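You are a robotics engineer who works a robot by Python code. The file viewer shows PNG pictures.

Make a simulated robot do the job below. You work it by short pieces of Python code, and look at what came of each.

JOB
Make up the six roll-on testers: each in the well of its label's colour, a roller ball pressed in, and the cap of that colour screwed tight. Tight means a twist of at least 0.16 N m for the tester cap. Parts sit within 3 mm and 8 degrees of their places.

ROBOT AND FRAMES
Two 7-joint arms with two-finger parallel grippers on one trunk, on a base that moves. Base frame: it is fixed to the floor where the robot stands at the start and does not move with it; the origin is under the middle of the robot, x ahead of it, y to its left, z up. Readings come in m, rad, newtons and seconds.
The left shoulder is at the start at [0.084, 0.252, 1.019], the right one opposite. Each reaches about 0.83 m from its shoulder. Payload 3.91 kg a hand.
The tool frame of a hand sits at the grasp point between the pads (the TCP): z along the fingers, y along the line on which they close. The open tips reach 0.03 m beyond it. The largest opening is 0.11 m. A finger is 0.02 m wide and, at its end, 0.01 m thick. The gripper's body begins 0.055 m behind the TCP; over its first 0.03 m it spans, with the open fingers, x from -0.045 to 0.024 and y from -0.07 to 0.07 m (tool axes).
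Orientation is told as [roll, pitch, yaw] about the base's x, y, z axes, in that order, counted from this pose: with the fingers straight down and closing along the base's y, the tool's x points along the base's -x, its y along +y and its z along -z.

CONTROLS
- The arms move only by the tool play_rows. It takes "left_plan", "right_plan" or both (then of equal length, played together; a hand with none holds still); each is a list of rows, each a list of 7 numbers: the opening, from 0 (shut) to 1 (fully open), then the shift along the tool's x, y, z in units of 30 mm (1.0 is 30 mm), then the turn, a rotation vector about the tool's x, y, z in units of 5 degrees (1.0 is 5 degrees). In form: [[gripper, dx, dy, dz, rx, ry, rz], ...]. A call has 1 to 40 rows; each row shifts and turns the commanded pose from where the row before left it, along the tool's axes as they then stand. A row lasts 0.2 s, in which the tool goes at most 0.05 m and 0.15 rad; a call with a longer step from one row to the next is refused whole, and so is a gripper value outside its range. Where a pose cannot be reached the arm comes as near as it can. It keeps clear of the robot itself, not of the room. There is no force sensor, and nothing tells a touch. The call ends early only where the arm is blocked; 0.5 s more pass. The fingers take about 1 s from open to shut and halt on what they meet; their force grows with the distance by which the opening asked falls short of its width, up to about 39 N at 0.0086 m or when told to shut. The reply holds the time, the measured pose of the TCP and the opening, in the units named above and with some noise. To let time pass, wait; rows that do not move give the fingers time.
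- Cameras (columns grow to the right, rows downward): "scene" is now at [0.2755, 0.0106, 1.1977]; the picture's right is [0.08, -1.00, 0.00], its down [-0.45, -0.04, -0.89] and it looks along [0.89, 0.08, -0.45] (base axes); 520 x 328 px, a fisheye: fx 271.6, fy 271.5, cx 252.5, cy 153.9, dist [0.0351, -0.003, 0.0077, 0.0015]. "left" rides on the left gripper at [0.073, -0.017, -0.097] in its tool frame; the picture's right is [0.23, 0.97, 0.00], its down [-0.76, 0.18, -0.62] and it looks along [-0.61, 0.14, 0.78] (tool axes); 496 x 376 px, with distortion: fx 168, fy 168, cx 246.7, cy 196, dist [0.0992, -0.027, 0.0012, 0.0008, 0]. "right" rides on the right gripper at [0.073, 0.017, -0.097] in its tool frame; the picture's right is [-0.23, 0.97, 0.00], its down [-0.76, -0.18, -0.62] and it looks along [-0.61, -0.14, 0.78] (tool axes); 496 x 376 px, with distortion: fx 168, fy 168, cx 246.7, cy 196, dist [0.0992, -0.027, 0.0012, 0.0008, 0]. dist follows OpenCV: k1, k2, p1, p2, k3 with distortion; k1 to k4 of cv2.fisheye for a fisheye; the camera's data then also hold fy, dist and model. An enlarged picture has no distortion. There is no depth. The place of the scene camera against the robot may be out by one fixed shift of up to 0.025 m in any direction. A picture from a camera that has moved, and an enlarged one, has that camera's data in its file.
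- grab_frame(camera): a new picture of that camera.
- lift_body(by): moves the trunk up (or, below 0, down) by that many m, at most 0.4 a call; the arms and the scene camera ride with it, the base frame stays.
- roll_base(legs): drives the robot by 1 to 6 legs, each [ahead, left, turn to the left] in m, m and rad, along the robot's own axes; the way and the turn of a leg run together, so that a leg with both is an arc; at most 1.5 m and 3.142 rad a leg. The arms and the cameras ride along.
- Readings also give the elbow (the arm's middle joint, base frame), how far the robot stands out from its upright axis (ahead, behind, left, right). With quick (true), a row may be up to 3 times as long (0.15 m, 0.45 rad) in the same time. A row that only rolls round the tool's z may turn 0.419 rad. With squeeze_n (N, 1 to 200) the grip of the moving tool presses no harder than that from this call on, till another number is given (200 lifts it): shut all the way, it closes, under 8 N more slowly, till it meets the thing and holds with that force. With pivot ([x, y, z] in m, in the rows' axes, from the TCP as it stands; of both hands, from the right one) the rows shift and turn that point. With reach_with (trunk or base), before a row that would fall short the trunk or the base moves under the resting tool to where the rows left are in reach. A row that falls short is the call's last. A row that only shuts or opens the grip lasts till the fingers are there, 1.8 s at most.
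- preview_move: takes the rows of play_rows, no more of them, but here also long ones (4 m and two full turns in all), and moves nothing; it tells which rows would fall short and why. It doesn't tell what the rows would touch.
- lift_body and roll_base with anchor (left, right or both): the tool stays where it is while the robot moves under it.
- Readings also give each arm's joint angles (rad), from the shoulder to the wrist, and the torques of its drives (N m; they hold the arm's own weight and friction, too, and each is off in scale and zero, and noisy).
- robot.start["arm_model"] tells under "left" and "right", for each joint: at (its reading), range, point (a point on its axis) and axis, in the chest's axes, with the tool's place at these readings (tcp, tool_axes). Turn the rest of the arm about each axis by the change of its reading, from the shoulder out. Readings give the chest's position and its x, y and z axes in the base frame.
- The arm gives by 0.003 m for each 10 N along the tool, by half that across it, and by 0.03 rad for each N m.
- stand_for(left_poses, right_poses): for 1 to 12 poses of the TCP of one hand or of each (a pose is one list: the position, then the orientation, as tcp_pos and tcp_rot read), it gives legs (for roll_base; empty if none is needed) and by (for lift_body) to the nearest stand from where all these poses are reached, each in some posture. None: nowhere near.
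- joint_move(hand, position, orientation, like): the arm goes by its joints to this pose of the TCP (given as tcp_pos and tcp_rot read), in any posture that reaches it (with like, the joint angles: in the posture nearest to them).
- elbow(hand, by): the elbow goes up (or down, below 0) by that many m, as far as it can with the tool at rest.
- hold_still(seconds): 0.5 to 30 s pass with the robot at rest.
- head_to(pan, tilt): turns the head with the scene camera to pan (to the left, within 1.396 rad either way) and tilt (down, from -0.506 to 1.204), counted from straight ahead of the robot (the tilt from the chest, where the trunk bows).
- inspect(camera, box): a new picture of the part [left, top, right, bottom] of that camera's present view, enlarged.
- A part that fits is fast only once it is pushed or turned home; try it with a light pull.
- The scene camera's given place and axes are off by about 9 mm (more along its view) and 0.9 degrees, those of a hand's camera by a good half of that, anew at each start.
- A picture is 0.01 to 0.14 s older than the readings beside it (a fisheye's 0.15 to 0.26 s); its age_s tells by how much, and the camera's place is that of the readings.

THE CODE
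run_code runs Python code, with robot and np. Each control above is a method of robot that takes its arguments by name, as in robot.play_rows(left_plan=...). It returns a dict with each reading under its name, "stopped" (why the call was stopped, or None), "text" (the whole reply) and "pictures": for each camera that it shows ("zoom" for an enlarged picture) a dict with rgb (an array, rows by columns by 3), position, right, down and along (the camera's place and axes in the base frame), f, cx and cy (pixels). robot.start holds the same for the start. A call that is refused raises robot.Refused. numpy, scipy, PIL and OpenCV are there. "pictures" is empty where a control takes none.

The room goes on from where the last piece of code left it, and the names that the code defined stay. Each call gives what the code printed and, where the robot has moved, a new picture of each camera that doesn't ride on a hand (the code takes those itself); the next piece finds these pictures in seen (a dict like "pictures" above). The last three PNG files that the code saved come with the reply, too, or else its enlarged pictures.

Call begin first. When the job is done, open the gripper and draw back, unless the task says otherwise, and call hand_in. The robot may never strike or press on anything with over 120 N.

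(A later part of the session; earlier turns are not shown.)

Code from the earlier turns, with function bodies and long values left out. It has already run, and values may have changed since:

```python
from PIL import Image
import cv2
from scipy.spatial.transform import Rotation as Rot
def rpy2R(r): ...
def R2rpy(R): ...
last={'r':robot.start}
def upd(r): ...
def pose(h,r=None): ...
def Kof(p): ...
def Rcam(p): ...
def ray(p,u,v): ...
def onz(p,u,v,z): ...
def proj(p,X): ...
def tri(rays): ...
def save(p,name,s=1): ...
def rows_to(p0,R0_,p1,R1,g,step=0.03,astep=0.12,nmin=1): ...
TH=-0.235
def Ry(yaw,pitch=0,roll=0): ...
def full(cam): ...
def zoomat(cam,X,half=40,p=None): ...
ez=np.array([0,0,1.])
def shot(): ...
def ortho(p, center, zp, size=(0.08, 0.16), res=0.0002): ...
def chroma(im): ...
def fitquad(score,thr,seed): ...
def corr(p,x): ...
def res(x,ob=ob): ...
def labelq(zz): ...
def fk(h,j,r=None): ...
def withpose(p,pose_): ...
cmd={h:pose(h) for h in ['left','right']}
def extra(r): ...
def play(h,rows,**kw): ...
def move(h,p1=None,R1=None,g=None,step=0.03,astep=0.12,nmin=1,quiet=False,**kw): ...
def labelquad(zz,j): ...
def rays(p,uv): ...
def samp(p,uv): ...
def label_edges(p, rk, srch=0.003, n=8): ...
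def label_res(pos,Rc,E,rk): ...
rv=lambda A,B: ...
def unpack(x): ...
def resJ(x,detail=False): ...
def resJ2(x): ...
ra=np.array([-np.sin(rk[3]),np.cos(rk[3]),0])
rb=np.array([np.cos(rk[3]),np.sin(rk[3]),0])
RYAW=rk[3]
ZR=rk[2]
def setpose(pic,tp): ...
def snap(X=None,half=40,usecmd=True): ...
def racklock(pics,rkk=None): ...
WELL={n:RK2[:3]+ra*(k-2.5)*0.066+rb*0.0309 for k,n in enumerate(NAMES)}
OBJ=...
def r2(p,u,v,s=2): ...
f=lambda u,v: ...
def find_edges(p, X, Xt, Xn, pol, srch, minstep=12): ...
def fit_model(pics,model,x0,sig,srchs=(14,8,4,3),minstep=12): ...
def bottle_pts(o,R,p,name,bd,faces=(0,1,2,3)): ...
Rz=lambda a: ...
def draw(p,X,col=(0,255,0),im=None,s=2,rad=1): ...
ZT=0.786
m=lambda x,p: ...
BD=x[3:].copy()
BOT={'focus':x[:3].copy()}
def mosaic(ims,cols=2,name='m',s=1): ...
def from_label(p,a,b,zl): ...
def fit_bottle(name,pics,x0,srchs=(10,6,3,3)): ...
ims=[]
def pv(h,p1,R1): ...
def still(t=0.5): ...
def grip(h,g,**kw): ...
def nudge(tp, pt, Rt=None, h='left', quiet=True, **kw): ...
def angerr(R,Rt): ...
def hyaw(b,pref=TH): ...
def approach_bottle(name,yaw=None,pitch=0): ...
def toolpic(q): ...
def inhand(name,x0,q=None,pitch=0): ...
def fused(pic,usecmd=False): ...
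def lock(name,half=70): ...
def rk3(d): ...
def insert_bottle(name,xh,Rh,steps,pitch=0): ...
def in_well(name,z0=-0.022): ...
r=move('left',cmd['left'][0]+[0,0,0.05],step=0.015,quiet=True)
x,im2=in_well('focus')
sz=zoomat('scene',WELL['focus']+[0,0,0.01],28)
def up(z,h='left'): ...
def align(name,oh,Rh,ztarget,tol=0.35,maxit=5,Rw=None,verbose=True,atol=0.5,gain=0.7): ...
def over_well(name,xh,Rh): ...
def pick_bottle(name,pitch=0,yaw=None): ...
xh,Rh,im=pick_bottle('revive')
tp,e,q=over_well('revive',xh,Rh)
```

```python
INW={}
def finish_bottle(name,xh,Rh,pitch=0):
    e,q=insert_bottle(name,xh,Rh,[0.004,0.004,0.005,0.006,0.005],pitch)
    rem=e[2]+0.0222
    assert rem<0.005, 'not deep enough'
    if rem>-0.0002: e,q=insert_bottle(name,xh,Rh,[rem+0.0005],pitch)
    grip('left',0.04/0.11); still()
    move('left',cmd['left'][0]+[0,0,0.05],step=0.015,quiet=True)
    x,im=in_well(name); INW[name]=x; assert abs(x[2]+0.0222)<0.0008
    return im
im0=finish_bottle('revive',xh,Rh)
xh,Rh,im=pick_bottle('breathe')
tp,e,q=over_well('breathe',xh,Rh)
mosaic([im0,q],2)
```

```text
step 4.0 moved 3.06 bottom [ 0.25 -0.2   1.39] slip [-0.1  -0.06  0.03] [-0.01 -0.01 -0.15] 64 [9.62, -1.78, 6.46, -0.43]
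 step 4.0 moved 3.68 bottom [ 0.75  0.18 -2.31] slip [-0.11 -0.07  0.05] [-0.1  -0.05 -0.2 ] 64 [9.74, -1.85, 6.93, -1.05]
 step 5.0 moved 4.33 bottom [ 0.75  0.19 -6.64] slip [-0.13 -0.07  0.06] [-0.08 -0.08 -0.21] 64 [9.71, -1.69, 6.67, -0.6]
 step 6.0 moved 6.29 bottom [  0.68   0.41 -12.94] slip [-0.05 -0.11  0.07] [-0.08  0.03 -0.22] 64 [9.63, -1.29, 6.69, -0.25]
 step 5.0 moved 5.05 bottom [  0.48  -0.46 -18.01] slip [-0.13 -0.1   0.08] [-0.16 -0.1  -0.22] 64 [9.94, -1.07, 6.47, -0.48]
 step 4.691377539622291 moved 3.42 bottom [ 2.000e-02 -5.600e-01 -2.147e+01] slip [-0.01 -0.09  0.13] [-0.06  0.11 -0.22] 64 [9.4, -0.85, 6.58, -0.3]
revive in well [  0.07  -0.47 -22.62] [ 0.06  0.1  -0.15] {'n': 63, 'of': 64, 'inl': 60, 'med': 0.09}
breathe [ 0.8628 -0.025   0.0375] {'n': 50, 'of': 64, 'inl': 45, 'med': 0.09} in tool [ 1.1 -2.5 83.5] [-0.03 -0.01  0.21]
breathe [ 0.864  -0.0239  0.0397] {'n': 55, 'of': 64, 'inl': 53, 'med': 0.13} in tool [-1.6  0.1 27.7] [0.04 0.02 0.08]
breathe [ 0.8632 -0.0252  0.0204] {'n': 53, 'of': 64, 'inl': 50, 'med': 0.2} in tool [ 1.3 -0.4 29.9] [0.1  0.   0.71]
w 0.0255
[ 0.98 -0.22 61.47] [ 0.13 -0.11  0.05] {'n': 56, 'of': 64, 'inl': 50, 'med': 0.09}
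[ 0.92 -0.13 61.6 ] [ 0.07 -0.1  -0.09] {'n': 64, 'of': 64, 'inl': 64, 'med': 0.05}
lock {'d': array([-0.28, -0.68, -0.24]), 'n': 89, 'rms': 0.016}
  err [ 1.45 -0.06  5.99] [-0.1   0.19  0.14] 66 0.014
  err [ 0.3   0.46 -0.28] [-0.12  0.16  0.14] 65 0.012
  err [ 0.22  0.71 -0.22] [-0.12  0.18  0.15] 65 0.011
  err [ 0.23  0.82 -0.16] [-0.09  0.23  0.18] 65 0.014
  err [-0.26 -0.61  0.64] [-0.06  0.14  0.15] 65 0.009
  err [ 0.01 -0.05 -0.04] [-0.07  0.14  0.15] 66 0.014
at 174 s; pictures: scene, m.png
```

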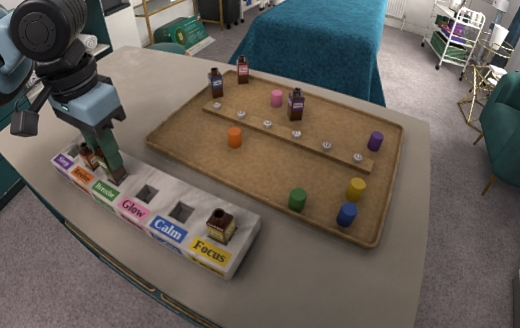

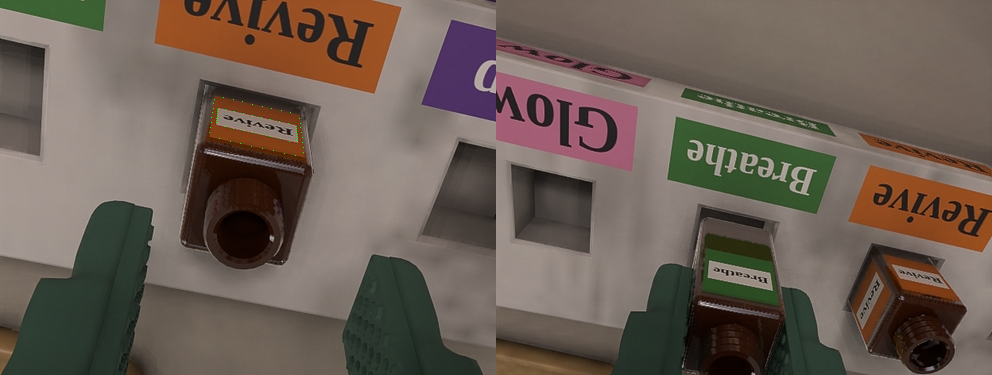

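```python
im0=finish_bottle('breathe',xh,Rh)
xh,Rh,im=pick_bottle('sleep')
tp,e,q=over_well('sleep',xh,Rh)
mosaic([im0,q],2)
```

```text
step 4.0 moved 3.86 bottom [0.32 0.05 0.77] slip [-0.08 -0.04 -0.16] [-0.08  0.06  0.12] 60 [11.25, -0.42, 6.22, -0.61]
 step 4.0 moved 4.15 bottom [-1.92 -0.25 -2.59] slip [ 2.01 -0.46 -0.95] [ 0.07  2.92 -0.02] 43 [11.08, 0.04, 6.28, -0.69]
 contact
Traceback (most recent call last):
  File "code32", line 2, in <module>
    im0=finish_bottle('breathe',xh,Rh)
  File "code31", line 6, in finish_bottle
    assert rem<0.005, 'not deep enough'
           ^^^^^^^^^
AssertionError: not deep enough
at 175 s; pictures: scene, 582_zoom.png, 585_zoom.png, 587_zoom.png
```

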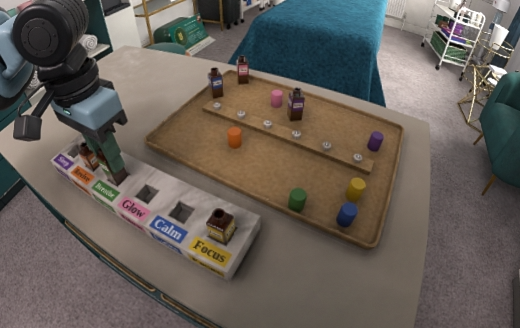

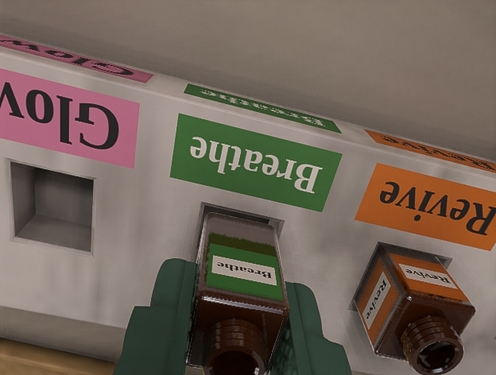

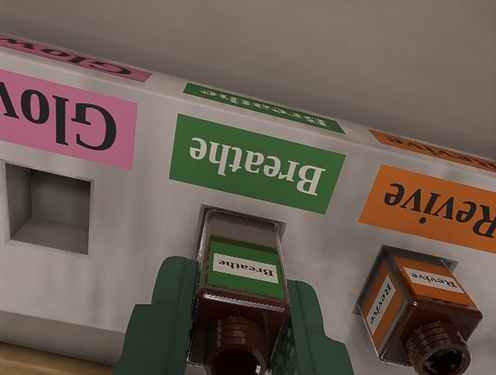

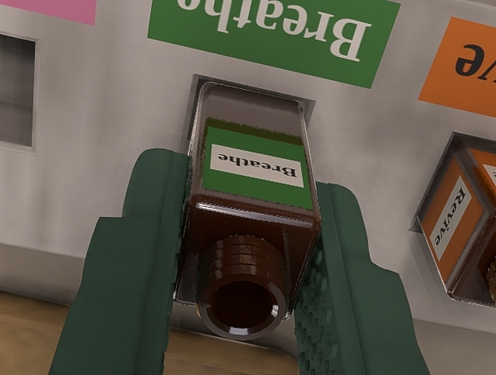

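```python
def inhand(name,x0,q=None,pitch=0,srchs=None):
    tp=pose('left'); q=q or snap(tp[0]+tp[1]@[0.005,0,0.03],48,usecmd=False); t=toolpic(q)
    Rb=Ry(0,pitch).T
    m=lambda x,p: bottle_pts(x[:3],Rot.from_rotvec(x[3:]).as_matrix()@Rb,p,name,BD,faces=(2,))
    best=None
    for sr in [(2,2),(10,5,3)]:
        try: x,info=fit_model([t],m,x0,[.002,.001,.002,.01,.03,.01],srchs=sr,minstep=8)
        except Exception as ex: continue
        if best is None or info['inl']>best[1]['inl']: best=(x,info)
        if info['inl']>=60: break
    x,info=best; X=m(x,t)
    return x,Rot.from_rotvec(x[3:]).as_matrix()@Rb,info,draw(t,X[0][X[4]],s=1,rad=0)
x2,R2,info,im=inhand('breathe',xh); print(((x2-xh)*1000).round(2),info)
tp,info,q=lock('breathe'); print(rk3(tp[0]+tp[1]@xh[:3]-WELL['breathe']))
save(im,'m',2)
```

```text
[-0.06  0.04 -0.06 -1.57 -1.07  0.64] {'n': 63, 'of': 64, 'inl': 60, 'med': 0.15}
[ 0.08  0.21 -3.54]
at 175 s; pictures: m.png
```

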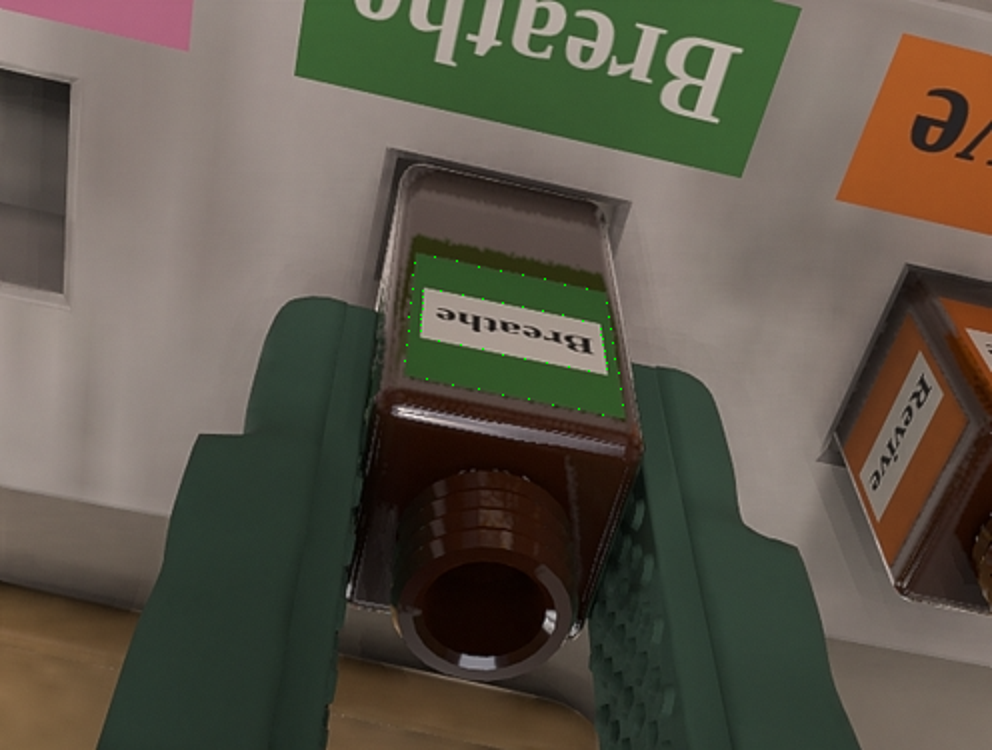

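```python
def in_well(name,z0=-0.0222):
    tp,info,q=lock(name); q2=setpose(snap(WELL[name]+[0,0,0.018],42),tp)
    m=lambda x,p: bottle_pts(WELL[name]+x[0]*rb+x[1]*ra+x[2]*ez,Rz(RYAW)@Rot.from_rotvec(x[3:]).as_matrix(),p,name,BD,faces=(2,))
    x,info=fit_model([q2],m,[0,0,z0,0,0,0],[.0007,.0007,.003,.01,.01,.03],srchs=(4,3,2),minstep=8); X=m(x,q2)
    print(name,'in well',(x[:3]*1000).round(2),np.degrees(x[3:]).round(2),info)
    return x,draw(q2,X[0][X[4]],s=1,rad=0)
def finish_bottle(name,xh,Rh,pitch=0,steps=[0.004,0.004,0.005,0.006,0.005]):
    e,q=insert_bottle(name,xh,Rh,steps,pitch)
    rem=e[2]+0.0222
    assert rem<0.006, 'not deep enough'
    if rem>-0.0002: e,q=insert_bottle(name,xh,Rh,[rem+0.0008],pitch)
    grip('left',0.04/0.11); still()
    move('left',cmd['left'][0]+[0,0,0.05],step=0.015,quiet=True)
    x,im=in_well(name); INW[name]=x; assert abs(x[2]+0.0222)<0.001
    return im
im0=finish_bottle('breathe',xh,Rh,steps=[0.005,0.006,0.005])
xh,Rh,im=pick_bottle('sleep')
tp,e,q=over_well('sleep',xh,Rh)
mosaic([im0,q],2)
```

```text
step 5.0 moved 4.28 bottom [ 0.79 -0.51 -7.67] slip [-0.28  0.07 -0.16] [-0.09 -0.27  0.07] 57 [10.65, -0.37, 6.74, -0.82]
 step 6.0 moved 6.55 bottom [ -0.6    0.77 -14.24] slip [ 0.04  0.14 -0.13] [0.13 0.22 0.21] 50 [10.81, -0.47, 6.15, -0.67]
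 step 5.0 moved 5.15 bottom [  0.04  -0.27 -19.54] slip [-0.05  0.22  0.03] [0.18 0.1  0.15] 47 [10.87, -0.3, 6.5, -0.26]
 step 3.4640733636490477 moved 2.03 bottom [ -0.85   0.26 -21.88] slip [0.51 0.1  0.34] [0.15 0.91 0.2 ] 43 [9.9, 0.68, 5.8, -0.43]
breathe in well [ -0.56   0.29 -22.53] [-0.2   0.32  0.1 ] {'n': 54, 'of': 64, 'inl': 50, 'med': 0.11}
sleep [0.9123 0.0523 0.383 ] {'n': 64, 'of': 64, 'inl': 61, 'med': 0.15} in tool [ 0.4 -1.4 81.6] [ 0.02  0.16 -0.21]
sleep [0.9126 0.0515 0.3673] {'n': 64, 'of': 64, 'inl': 59, 'med': 0.38} in tool [ 0.9 -1.7 31.9] [0.06 0.09 1.33]
sleep [0.9134 0.0531 0.3742] {'n': 64, 'of': 64, 'inl': 61, 'med': 0.24} in tool [-1.4  1.5 29.3] [ 0.04  0.13 -0.76]
w 0.0251
[-1.42 -0.11 62.03] [ 0.04 -0.23  0.15] {'n': 64, 'of': 64, 'inl': 64, 'med': 0.11}
[-1.52 -0.08 62.05] [-0.04 -0.29  0.15] {'n': 64, 'of': 64, 'inl': 64, 'med': 0.1}
lock {'d': array([ 0.24,  0.07, -0.42]), 'n': 63, 'rms': 0.015}
  err [-1.87  1.11  2.73] [-0.14  0.13  0.05] 52 0.011
  err [ 0.6  -0.29  0.61] [-0.09  0.06  0.05] 52 0.012
  err [ 0.46 -0.24  0.42] [-0.13  0.06  0.05] 52 0.012
  err [ 0.4  -0.22  0.47] [-0.12  0.06  0.05] 52 0.013
  err [ 0.39 -0.18  0.48] [-0.13  0.06  0.06] 52 0.011
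  err [ 0.77  0.62 -0.17] [-0.13  0.09  0.06] 52 0.015
at 197 s; pictures: scene, m.png
```

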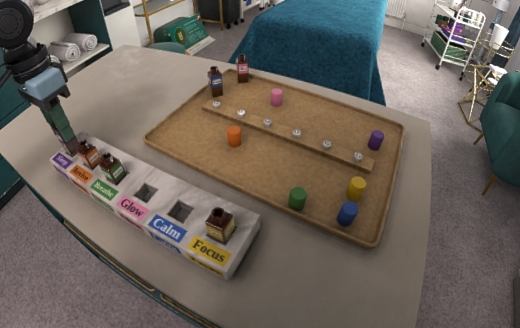

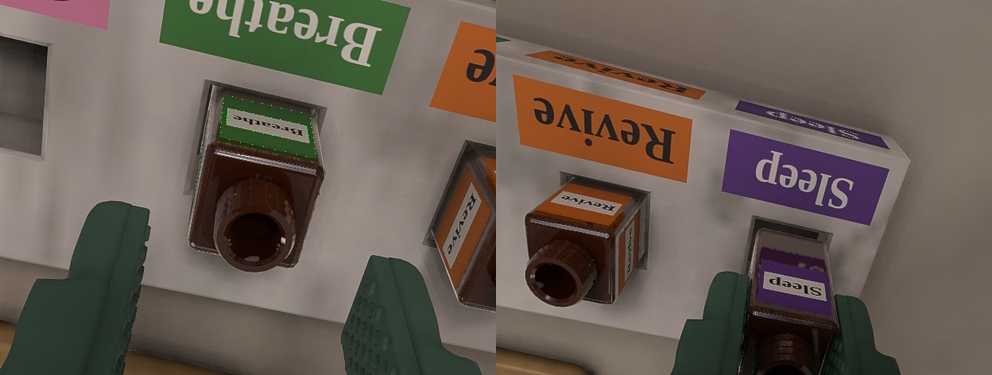

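```python
im0=finish_bottle('sleep',xh,Rh)
up(0.94); r=move('left',[0.91,0.22,0.94],Ry(TH),g=1.0); still()
Z3={k:snap(OBJ[k],32) for k in ['calm','glow']}
mosaic([im0,Z3['calm'],Z3['glow']],3)
```

```text
step 4.0 moved 4.11 bottom [-1.9  -0.27 -1.03] slip [ 2.27 -0.46  1.27] [ 0.07  3.29 -0.02] 42 [8.72, 0.0, 7.16, -0.68]
 contact
Traceback (most recent call last):
  File "code35", line 2, in <module>
    im0=finish_bottle('sleep',xh,Rh)
  File "code34", line 11, in finish_bottle
    assert rem<0.006, 'not deep enough'
           ^^^^^^^^^
AssertionError: not deep enough
at 198 s; pictures: scene, 670_zoom.png, 673_zoom.png, 675_zoom.png
```

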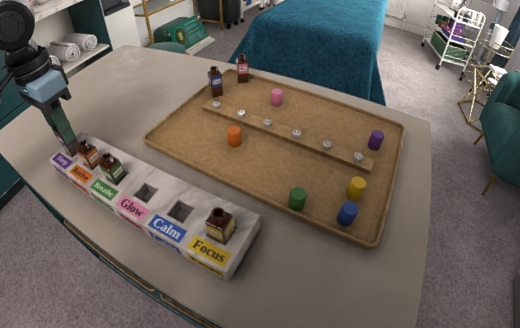

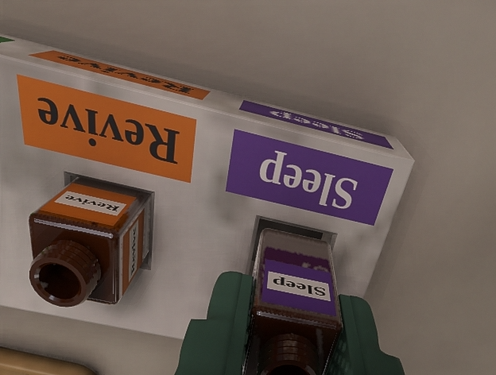

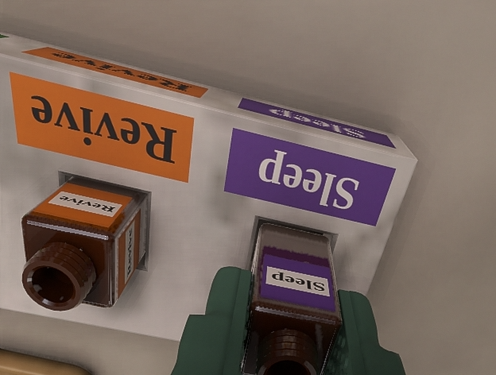

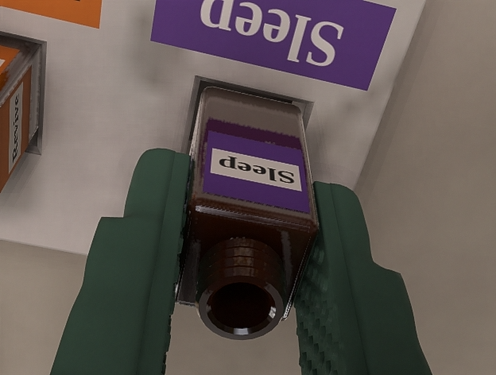

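```python
def slipz(name,xh,pitch=0):
    tp=pose('left'); t=toolpic(snap(tp[0]+tp[1]@[0.005,0,0.03],48)); R=Rot.from_rotvec(xh[3:]).as_matrix()@Ry(0,pitch).T
    def m(x,p):
        X,Xt,Xn,pol,vis=bottle_pts(xh[:3]+R[:,2]*x[0],R,p,name,BD,faces=(2,)); vis=vis&((np.arange(len(vis))%64)>=32); return X,Xt,Xn,pol,vis
    x,info=fit_model([t],m,[0.],[.003],srchs=(5,3)); return x[0],info
def insert_bottle(name,xh,Rh,steps,pitch=0):
    for dz in steps:
        tp,info,q=lock(name); e=tp[0]+tp[1]@xh[:3]-WELL[name]
        r=move('left',cmd['left'][0]+np.r_[-0.5*e[:2],-dz],step=0.003,quiet=True)
        tp2,info,q=lock(name); s,inf2=slipz(name,xh,pitch)
        e2=tp2[0]+tp2[1]@xh[:3]-WELL[name]+ez*s
        print(' step',round(dz*1000,1),'moved',round((tp[0][2]-tp2[0][2])*1000,2),'bottom',rk3(e2),'slip',round(s*1000,2),inf2['inl'],last['r']['left_joint torques'][:4])
        if abs(s)>0.0008 or r['bad'] or (tp[0][2]-tp2[0][2])<dz-0.0022: print(' contact'); break
    return e2,q
s,info=slipz('sleep',xh); print(s,info); assert abs(s)<0.0005
im0=finish_bottle('sleep',xh,Rh,steps=[0.004,0.005,0.006,0.005])
up(0.94); r=move('left',[0.91,0.22,0.94],Ry(TH),g=1.0); still()
Z3={k:snap(OBJ[k],32) for k in ['calm','glow']}
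mosaic([im0,Z3['calm'],Z3['glow']],3)
```

```text
-0.0019386026718693787 {'n': 32, 'of': 32, 'inl': 32, 'med': 0.17}
Traceback (most recent call last):
  File "code36", line 16, in <module>
    s,info=slipz('sleep',xh); print(s,info); assert abs(s)<0.0005
                                                    ^^^^^^^^^^^^^
AssertionError
at 198 s; pictures: 678_zoom.png
```

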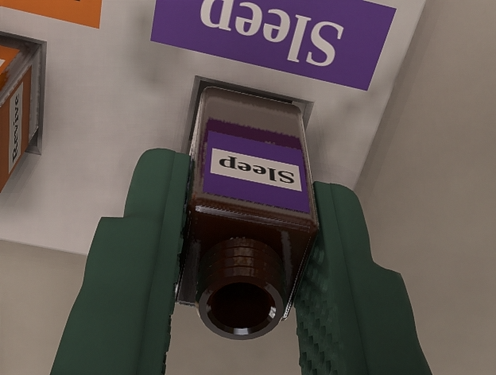

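```python
def circ(c,R,r,n=48):
    a=np.linspace(0,2*np.pi,n,endpoint=False); return c+r*(np.cos(a)[:,None]*R[:,0]+np.sin(a)[:,None]*R[:,1])
r=still(); print(r['left_grip_width'],r['left_joint torques'])
tp=pose('left'); t=toolpic(snap(tp[0]+tp[1]@[0.005,0,0.025],40))
X=bottle_pts(xh[:3],Rh,t,'sleep',BD,faces=(2,)); im=draw(t,X[0][X[4]]); im=draw(t,circ(xh[:3]+Rh[:,2]*0.068,Rh,0.0062),im=im); im=draw(t,circ(xh[:3]+Rh[:,2]*0.068,Rh,0.0078),im=im)
save(im,'m')
sz=zoomat('scene',WELL['sleep']+[0,0,0.02],24); save(sz,'s',1.5)
tp,info,q=lock('sleep'); print(rk3(tp[0]+tp[1]@xh[:3]-WELL['sleep']),angerr(tp[1]@Rh,Rz(RYAW)),info)
```

```text
0.025 [9.24, 0.31, 7.16, -0.54, -0.05, -0.1, -0.2]
[ 0.38  0.18 -0.08] [-0.11  0.11  0.05] {'d': array([ 0.13, -0.22,  0.03]), 'n': 51, 'rms': 0.011}
at 199 s; pictures: scene, m.png, s.png
```

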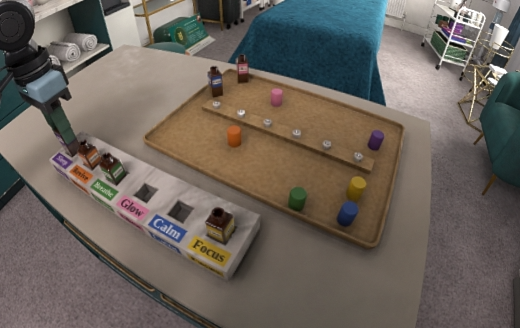

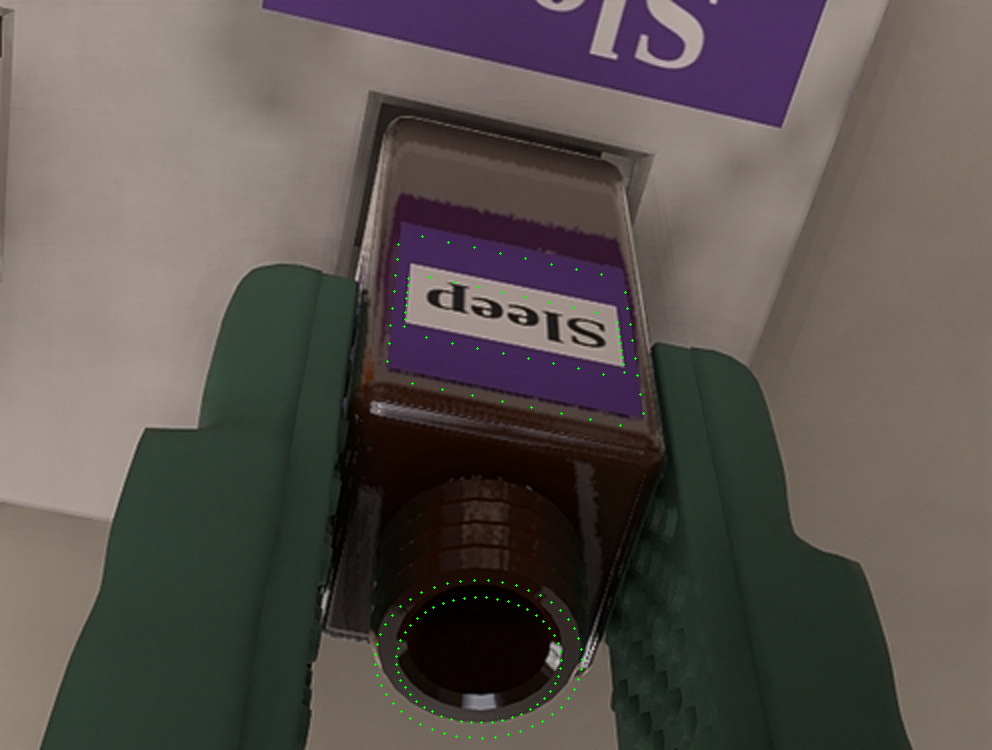

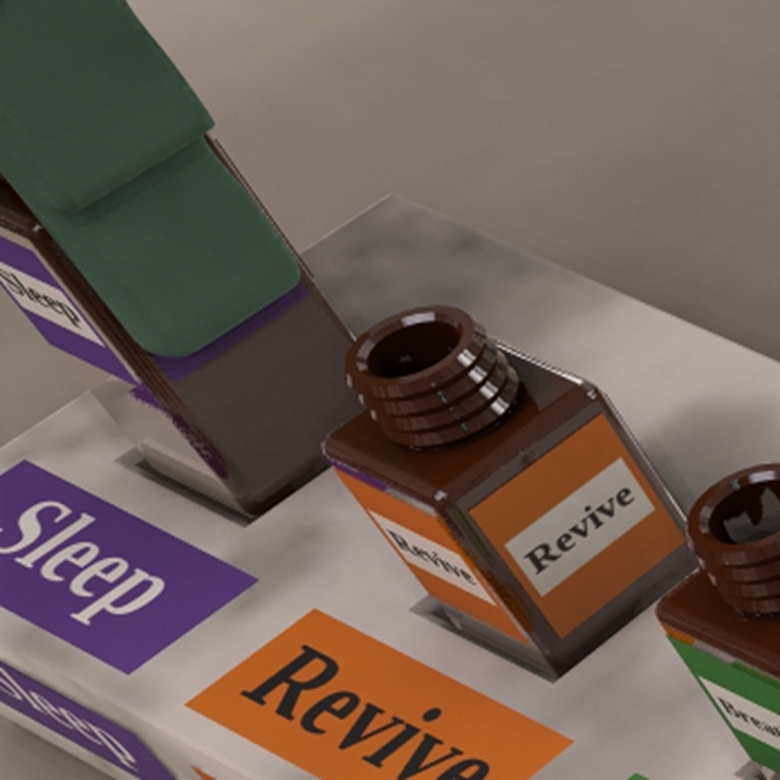

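```python
def m(x,p):
    X,Xt,Xn,pol,vis=bottle_pts(xh[:3]+[x[0],x[1],0],Rh,p,'sleep',BD,faces=(2,)); return X,Xt,Xn,pol,vis
x,info=fit_model([t],m,[0.001,0],[.003,.001],srchs=(5,3),minstep=8); print(x,info)
xh=xh.copy(); xh[:2]+=x
X=bottle_pts(xh[:3],Rh,t,'sleep',BD,faces=(2,)); im=draw(t,X[0][X[4]],s=1,rad=0); im=draw(t,circ(xh[:3]+Rh[:,2]*0.068,Rh,0.0062),im=im,s=1,rad=0)
e,q=insert_bottle('sleep',xh,Rh,[0.002,0.003,0.004])
mosaic([im,q],2)
```

```text
[ 0.00100508 -0.00012033] {'n': 64, 'of': 64, 'inl': 48, 'med': 0.33}
 step 2.0 moved 1.63 bottom [-0.42  0.11 -1.66] slip 0.03 24 [8.58, 0.25, 6.78, -0.37]
 step 3.0 moved 2.67 bottom [-0.15 -0.21 -4.35] slip 0.01 24 [8.96, -0.27, 6.76, -0.45]
 step 4.0 moved 3.57 bottom [-0.41  0.2  -7.92] slip 0.02 24 [8.76, 0.21, 6.95, -0.51]
at 201 s; pictures: scene, m.png
```

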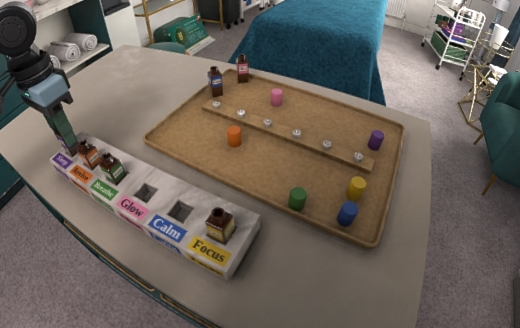

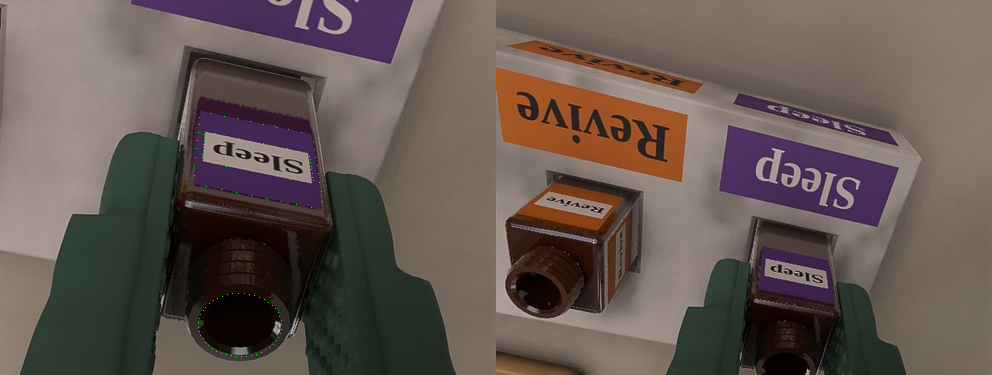

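```python
im0=finish_bottle('sleep',xh,Rh,steps=[0.005,0.005])
up(0.94); r=move('left',[0.91,0.22,0.94],Ry(TH),g=1.0); still()
Z3={k:snap(OBJ[k],32) for k in ['calm','glow']}
mosaic([im0,Z3['calm'],Z3['glow']],3)
```

```text
step 5.0 moved 5.41 bottom [ -0.17  -0.31 -13.33] slip 0.02 24 [9.15, 0.9, 6.93, -0.36]
 step 5.0 moved 4.21 bottom [ -0.65   0.53 -17.55] slip 0.01 24 [8.48, 0.43, 6.8, 0.0]
 step 5.5 moved 2.51 bottom [ -0.15   0.51 -20.03] slip 0.04 24 [5.49, 0.29, 4.58, -0.42]
 contact
sleep in well [  0.21   0.6  -22.83] [-0.15  0.57  0.18] {'n': 54, 'of': 64, 'inl': 46, 'med': 0.35}
left at [0.9079 0.223  0.9426] err [-2.1  3.   2.6] fk [-2.   2.2  1.5] ang [-0.02  0.18  0.06] w 0.1099
at 209 s; pictures: scene, m.png
```

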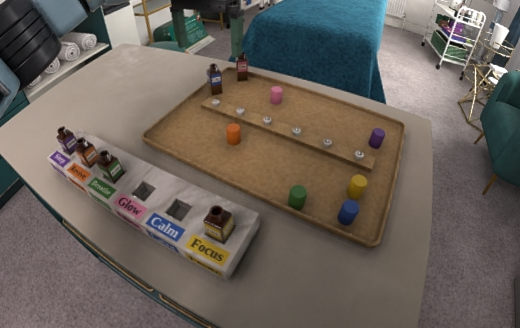

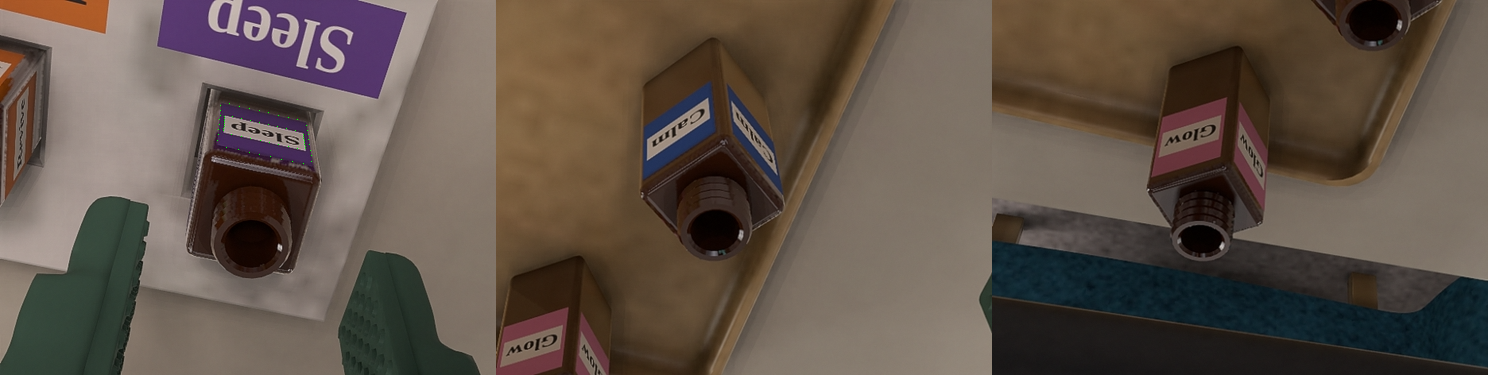

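```python
import os,glob
fs=sorted(glob.glob('6[4-7]*_*.png')); print(fs)
im=Image.open('670_zoom.png'); print(im.info)
ims=[]
for f_ in fs:
    if 'left' in f_ and int(f_[:3])>=650: ims.append(cv2.putText(np.array(Image.open(f_).convert('RGB').crop((215,130,285,230)).resize((210,300),Image.BICUBIC)),f_[:3],(5,20),0,0.6,(255,255,0),2))
mosaic(ims,7)
```

```text
[]
Traceback (most recent call last):
  File "code40", line 4, in <module>
    im=Image.open('670_zoom.png'); print(im.info)
FileNotFoundError: [Errno 2] No such file or directory: '670_zoom.png'
at 209 s; pictures: none, as the robot has not moved
```

```python
print(os.getcwd()); fs=sorted(os.listdir('.')); print(len(fs),fs[:10],fs[-20:])
```

```text
/workdir/runs/start0
19 ['.link', '.mark', '.new', '.shown', 'l.png', 'left.png', 'lz.png', 'm.png', 'now.json', 'o.png'] ['.link', '.mark', '.new', '.shown', 'l.png', 'left.png', 'lz.png', 'm.png', 'now.json', 'o.png', 'pics', 'printed.txt', 'r.png', 'right.png', 's.png', 'z.png', 'z1.png', 'z2.png', 'z3.png']
at 209 s; pictures: none, as the robot has not moved
```

```python
fs=sorted(glob.glob('pics/6[4-7]*')); print(fs)
ims=[]
for f_ in fs:
    n=os.path.basename(f_)
    if 'left' in n and n.endswith('.png') and int(n[:3])>=650: ims.append(cv2.putText(np.array(Image.open(f_).convert('RGB').crop((205,120,285,230)).resize((240,330),Image.BICUBIC)),n[:3],(5,20),0,0.6,(255,255,0),2))
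if ims: mosaic(ims,6)
```

```text
['pics/641_left.json', 'pics/641_left.png', 'pics/642_zoom.json', 'pics/642_zoom.png', 'pics/645_left.json', 'pics/645_left.png', 'pics/646_zoom.json', 'pics/646_zoom.png', 'pics/648_left.json', 'pics/648_left.png', 'pics/649_zoom.json', 'pics/649_zoom.png', 'pics/651_left.json', 'pics/651_left.png', 'pics/652_zoom.json', 'pics/652_zoom.png', 'pics/654_left.json', 'pics/654_left.png', 'pics/655_zoom.json', 'pics/655_zoom.png', 'pics/657_left.json', 'pics/657_left.png', 'pics/658_zoom.json', 'pics/658_zoom.png', 'pics/660_left.json', 'pics/660_left.png', 'pics/661_zoom.json', 'pics/661_zoom.png', 'pics/663_left.json', 'pics/663_left.png', 'pics/664_zoom.json', 'pics/664_zoom.png', 'pics/666_left.json', 'pics/666_left.png', 'pics/667_zoom.json', 'pics/667_zoom.png', 'pics/668_scene.json', 'pics/668_scene.png', 'pics/669_left.json', 'pics/669_left.png', 'pics/670_zoom.json', 'pics/670_zoom.png', 'pics/672_left.json', 'pics/672_left.png', 'pics/673_zoom.json', 'pics/673_zoom.png', 'pics/674_left.json', 'pics/674_left.png', 'pics/675_zoom.json', 'pics/675_zoom.png', 'pics/676_scene.json', 'pics/676_scene.png', 'pics/677_left.json', 'pics/677_left.png', 'pics/678_zoom.json', 'pics/678_zoom.png']
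at 209 s; pictures: m.png
```

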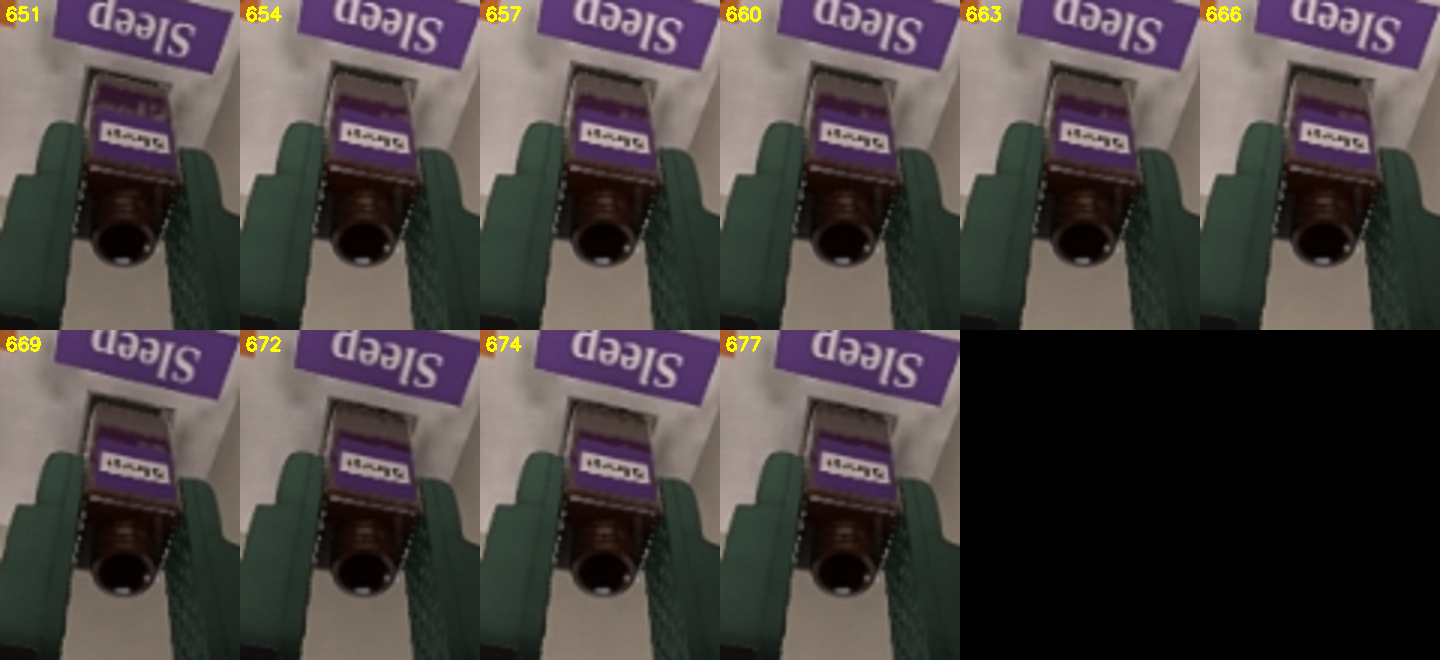

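```python
fs=sorted(glob.glob('pics/6[34]*zoom.png')); print(fs)
a=[np.array(Image.open(f).convert('RGB')) for f in ['pics/638_zoom.png' if os.path.exists('pics/638_zoom.png') else fs[-5],'pics/642_zoom.png','pics/675_zoom.png']]
mosaic([i[60:360,150:350] for i in a],3,s=2)
```

```text
['pics/632_zoom.png', 'pics/635_zoom.png', 'pics/638_zoom.png', 'pics/642_zoom.png', 'pics/646_zoom.png', 'pics/649_zoom.png']
at 209 s; pictures: m.png
```

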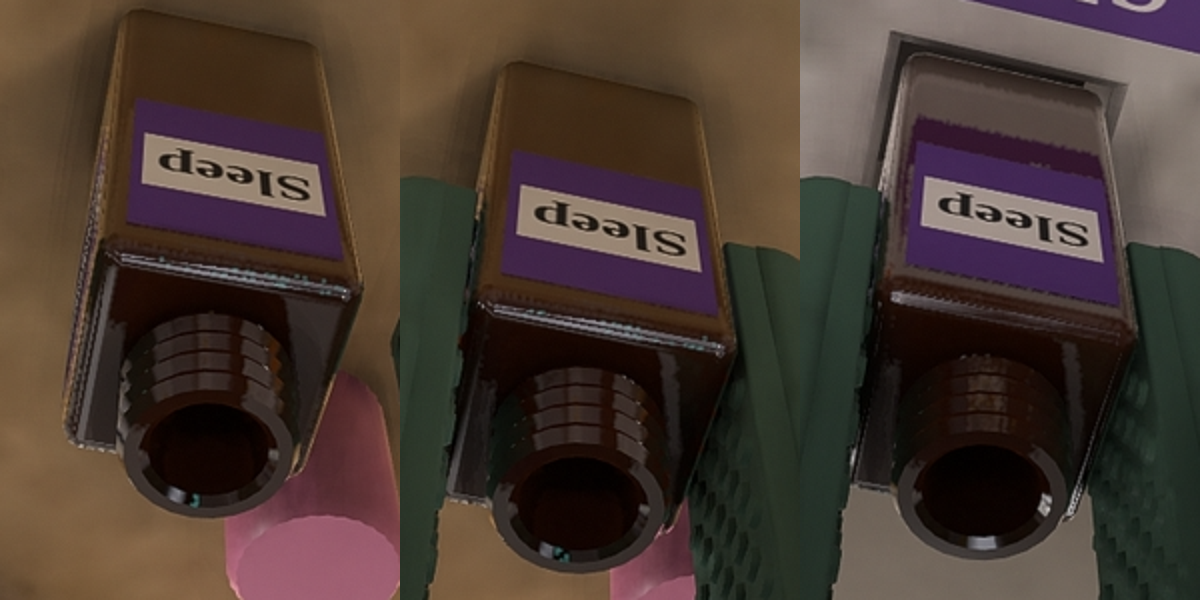

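```python
for k,a,b in [('calm',(148,124),(216,81)),('glow',(170,119),(235,97))]:
    x0_=from_label(Z3[k],a,b,ZT+BD[2]); x,info,im=fit_bottle(k,[Z3[k]],x0_); BOT[k]=x; print(k,x.round(4),np.degrees(x[2]).round(1),info)
for k in ['calm','glow']:
    b=BOT[k]
    for y in [b[2],b[2]-np.pi/2]:
        for pt in [0,-0.2,-0.35]:
            Rt=Ry(y,pt); print(k,np.degrees(y).round(),pt,pv('left',np.r_[b[:2],ZT+0.032]-Rt[:,2]*0.03,Rt)[:110],'| up:',pv('left',np.r_[b[:2],ZT+0.12]-Rt[:,2]*0.03,Rt)[:30])
print(last['r']['text'])
```

```text
calm [0.9567 0.2359 0.6448] 36.9 {'n': 125, 'of': 128, 'inl': 111, 'med': 0.14}
glow [1.027  0.1912 0.3644] 20.9 {'n': 118, 'of': 128, 'inl': 114, 'med': 0.09}
calm 37.0 0 every row is in reach | up: every row is in reach
calm 37.0 -0.2 every row is in reach | up: every row is in reach
calm 37.0 -0.35 every row is in reach | up: every row is in reach
calm -53.0 0 every row is in reach | up: every row is in reach
calm -53.0 -0.2 every row is in reach | up: every row is in reach
calm -53.0 -0.35 every row is in reach | up: every row is in reach
glow 21.0 0 left hand would fall short: row 3, 4 (row 3: the arm is stretched; short by 0.038 m and 0.14 rad; no clear pos | up: left hand would fall short: ro
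glow 21.0 -0.2 left hand would fall short: row 4, 5 (row 4: the arm is stretched; short by 0.006 m and 0.017 rad; no clear po | up: left hand would fall short: ro
glow 21.0 -0.35 every row is in reach | up: every row is in reach
glow -69.0 0 left hand would fall short: row 4, 5, 6, 7 (row 4: the arm is stretched; short by 0.014 m and 0.087 rad; no cl | up: left hand would fall short: ro
glow -69.0 -0.2 left hand would fall short: row 5, 6, 7 (row 5: the arm is stretched; short by 0.012 m and 0.07 rad; no clear  | up: left hand would fall short: ro
glow -69.0 -0.35 left hand would fall short: row 6, 7 (row 6: the arm is stretched; short by 0.012 m and 0.087 rad; no clear po | up: left hand would fall short: ro
clock: 209.2
left_tcp_pos: [0.9078, 0.2233, 0.9424]
left_tcp_rot: [-0.001, 0.002, -0.236]
left_grip_width: 0.1099
left_joint angles: [2.285, 0.595, -1.354, 0.986, 1.491, -1.848, 0.389]
left_joint torques: [21.79, -1.98, 5.26, 0.12, -0.06, 0.03, -0.15]
left_elbow: [0.6524, 0.3735, 1.0528]
right_tcp_pos: [0.4737, -0.3005, 1.1009]
right_tcp_rot: [0.0, -0.001, -0.235]
right_grip_width: 0.11
right_joint angles: [2.869, 1.028, -1.449, 2.023, -0.887, 2.012, -1.965]
right_joint torques: [9.68, -4.09, 5.11, -2.78, 0.06, 0.02, -0.01]
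right_elbow: [0.2967, -0.5052, 1.1403]
trunk travel left (down, up): [-0.274, 0.241]
robot x, y, heading: [0.1884, 0.0569, -0.236]
stands out: [0.709, 0.319, 0.484, 0.591]
chest position: [0.256, 0.0404, 1.0248]
chest axes: [[0.7967, -0.1916, -0.5731], [0.2337, 0.9723, -0.0001], [0.5573, -0.1339, 0.8195]]
head pan, tilt: [0.452, 0.799]
at 209 s; pictures: scene
```

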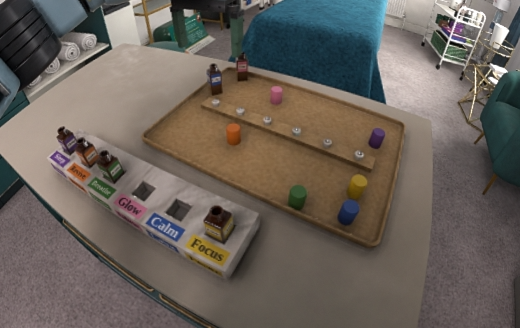

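```python
def pick_bottle(name,pitch=0,yaw=None):
    up(0.93); im=approach_bottle(name,yaw,pitch); assert im is not None
    w=grip('left',0,squeeze_n=32); still(); print('w',w); assert 0.0235<w<0.0275
    Rb=Ry(0,pitch).T; x0_=np.r_[np.array([0,0,0.03])+Rb@[0,0,-0.032],0,0,0]
    xh,Rh,info,im1=inhand(name,x0_,pitch=pitch); print((xh[:3]*1000).round(2),np.degrees(xh[3:]).round(2),info)
    move('left',cmd['left'][0]+[0,0,0.02],step=0.01,quiet=True); move('left',cmd['left'][0]+[0,0,0.08],step=0.02,quiet=True)
    xh,Rh,info,im2=inhand(name,xh,pitch=pitch); print((xh[:3]*1000).round(2),np.degrees(xh[3:]).round(2),info)
    assert info['inl']>45
    return xh,Rh,im2
def over_well(name,xh,Rh,pitch=0):
    Rt=Rz(RYAW)@Rh.T
    r=move('left',np.r_[WELL[name][:2],0.885]-Rt@xh[:3],Rt,step=0.022,astep=0.08,quiet=True); assert not r['bad']
    s,inf=slipz(name,xh,pitch); print('slip in carry',round(s*1000,2),inf,r['left_grip_width']); xh[:3]+=Rh[:,2]*s
    tp,info,q=lock(name); print('lock',info)
    r=nudge(tp,np.r_[WELL[name][:2],ZR+0.008]-Rt@xh[:3],step=0.015); assert not r['bad']
    return align(name,xh[:3],Rh,ZR+0.0045,tol=0.5)
xh,Rh,im=pick_bottle('calm',yaw=BOT['calm'][2])
tp,e,q=over_well('calm',xh,Rh)
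mosaic([im,q],2)
```

```text
calm [0.9574 0.2348 0.6454] {'n': 64, 'of': 64, 'inl': 64, 'med': 0.07} in tool [-0.  -2.6 82.8] [-0.01  0.31  0.21]
calm [0.9577 0.2357 0.6449] {'n': 64, 'of': 64, 'inl': 64, 'med': 0.11} in tool [-0.1  0.3 29.6] [-0.2  -0.13 -0.19]
calm [0.9574 0.2374 0.6465] {'n': 64, 'of': 64, 'inl': 64, 'med': 0.07} in tool [-0.3  0.3 30. ] [-0.2  -0.1  -0.25]
w 0.0249
[ 0.18 -0.3  61.72] [ 0.28  0.04 -0.16] {'n': 64, 'of': 64, 'inl': 64, 'med': 0.08}
[ 0.13 -0.27 61.8 ] [ 0.22  0.06 -0.12] {'n': 64, 'of': 64, 'inl': 63, 'med': 0.04}
slip in carry -2.46 {'n': 32, 'of': 32, 'inl': 32, 'med': 0.15} 0.0249
lock {'d': array([ 0.11, -0.12,  0.  ]), 'n': 82, 'rms': 0.019}
  err [0.12 0.3  5.43] [0.01 0.09 0.36] 58 0.013
  err [-0.5   0.14  1.11] [0.03 0.12 0.42] 57 0.014
  err [ 0.88 -0.14 -0.58] [0.   0.06 0.39] 59 0.011
  err [ 0.3   0.9  -0.53] [0.06 0.07 0.43] 59 0.015
  err [ 0.55  0.51 -0.17] [0.07 0.07 0.43] 57 0.017
  err [ 0.31  0.35 -0.21] [0.08 0.15 0.44] 53 0.017
at 226 s; pictures: scene, m.png
```

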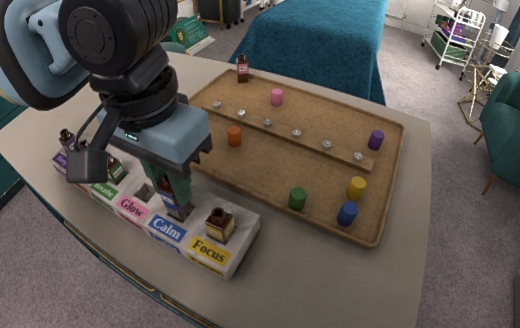

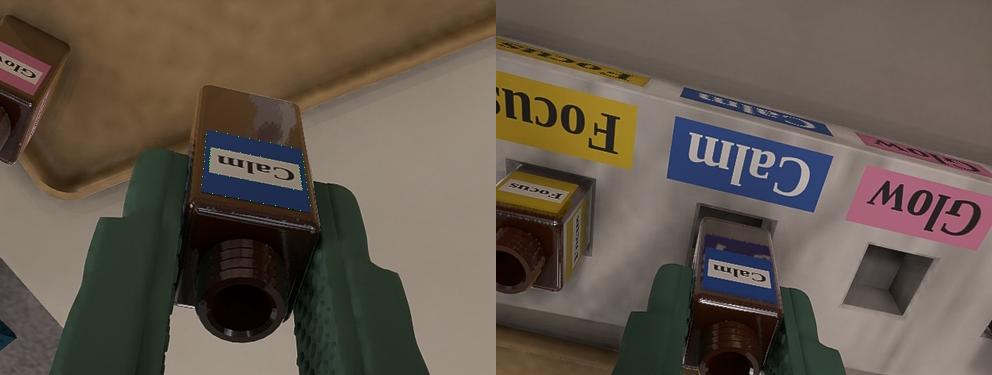

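```python
im0=finish_bottle('calm',xh,Rh)
up(0.94)
for pt in [-0.28,-0.35]:
    Rt=Ry(RYAW,pt)
    for zz in [0.885,ZR-0.022]:
        print(pt,zz,pv('left',np.r_[WELL['glow'][:2],zz+0.032]-Rt[:,2]*0.03,Rt)[:200])
b=BOT['glow']; Rt=Ry(b[2],-0.28); print(pv('left',np.r_[b[:2],ZT+0.032]-Rt[:,2]*0.03,Rt)[:200])
save(im0,'m')
```

```text
step 4.0 moved 3.27 bottom [-0.13 -0.1   1.07] slip 0.04 32 [14.28, -0.34, 5.88, -0.78]
 step 4.0 moved 4.12 bottom [-0.18 -0.04 -3.07] slip 0.02 32 [14.07, -0.43, 6.28, -0.6]
 step 5.0 moved 5.21 bottom [-0.15  0.15 -8.27] slip 0.02 32 [14.23, -0.54, 6.35, -0.4]
 step 6.0 moved 6.53 bottom [ -0.77  -0.36 -14.82] slip 0.02 32 [13.87, -0.69, 6.14, -0.98]
 step 5.0 moved 4.69 bottom [ -0.53  -0.43 -19.52] slip 0.04 32 [14.2, -0.34, 6.5, -0.38]
 step 3.5 moved 2.48 bottom [ -0.34  -0.4  -22.01] slip 0.04 32 [12.66, -0.74, 5.53, -0.98]
calm in well [ -0.08   0.11 -22.65] [0.44 0.07 0.45] {'n': 60, 'of': 64, 'inl': 55, 'med': 0.1}
-0.28 0.885 every row is in reach
-0.28 0.7971768049257157 every row is in reach
-0.35 0.885 every row is in reach
-0.35 0.7971768049257157 left hand would fall short: row 3 (row 3: joint 4 at its end (1 is at the shoulder); short by 0.018 m and 0.052 rad; the last pose is in reach with the trunk moved by 0.1 m; with reach_with the robot 
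left hand would fall short: row 8 (row 8: the arm is stretched; short by 0.007 m and 0.017 rad; the last pose is in reach with the trunk moved by -0.05 m; with reach_with the robot looks for a place f
at 233 s; pictures: scene, m.png
```

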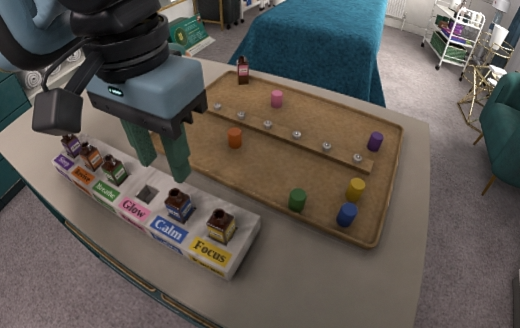

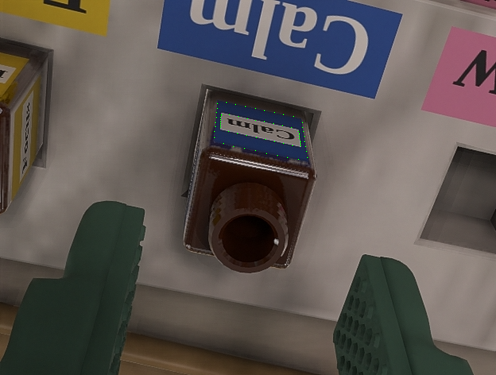

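```python
PT=-0.36
r=move('left',[0.90,0.20,0.95],Ry(BOT['glow'][2],PT))
xh,Rh,im=pick_bottle('glow',pitch=PT,yaw=BOT['glow'][2])
sz=zoomat('scene',np.r_[BOT['glow'][:2],0.9],30)
mosaic([im,sz],2)
```

```text
left at [0.8986 0.2027 0.9513] err [-1.4  2.7  1.3] fk [-1.2  1.7  1.6] ang [-0.03  0.23  0.05] w 0.04
glow [1.027  0.1913 0.3583] {'n': 64, 'of': 64, 'inl': 64, 'med': 0.24} in tool [16.6 -2.4 78.9] [ 0.02 -0.08  0.35]
glow [1.027  0.1903 0.3612] {'n': 64, 'of': 64, 'inl': 64, 'med': 0.18} in tool [ 0.2  0.7 30. ] [-0.03 -0.02  0.18]
glow [1.0283 0.1908 0.374 ] {'n': 64, 'of': 64, 'inl': 63, 'med': 0.15} in tool [-0.  -0.6 31.1] [-0.23  0.25 -0.82]
w 0.0253
[ 1.130e+01 -1.000e-02  6.012e+01] [-0.06 -0.61  0.12] {'n': 64, 'of': 64, 'inl': 64, 'med': 0.12}
NOTE None ['left hand out of reach, approached as far as the arm can: row 4 (row 4: the arm is stretched; short by 0.01 m and 0.0 rad)']
[ 1.127e+01 -1.000e-02  6.016e+01] [-0.06 -0.59  0.15] {'n': 64, 'of': 64, 'inl': 64, 'med': 0.1}
at 244 s; pictures: scene, m.png
```

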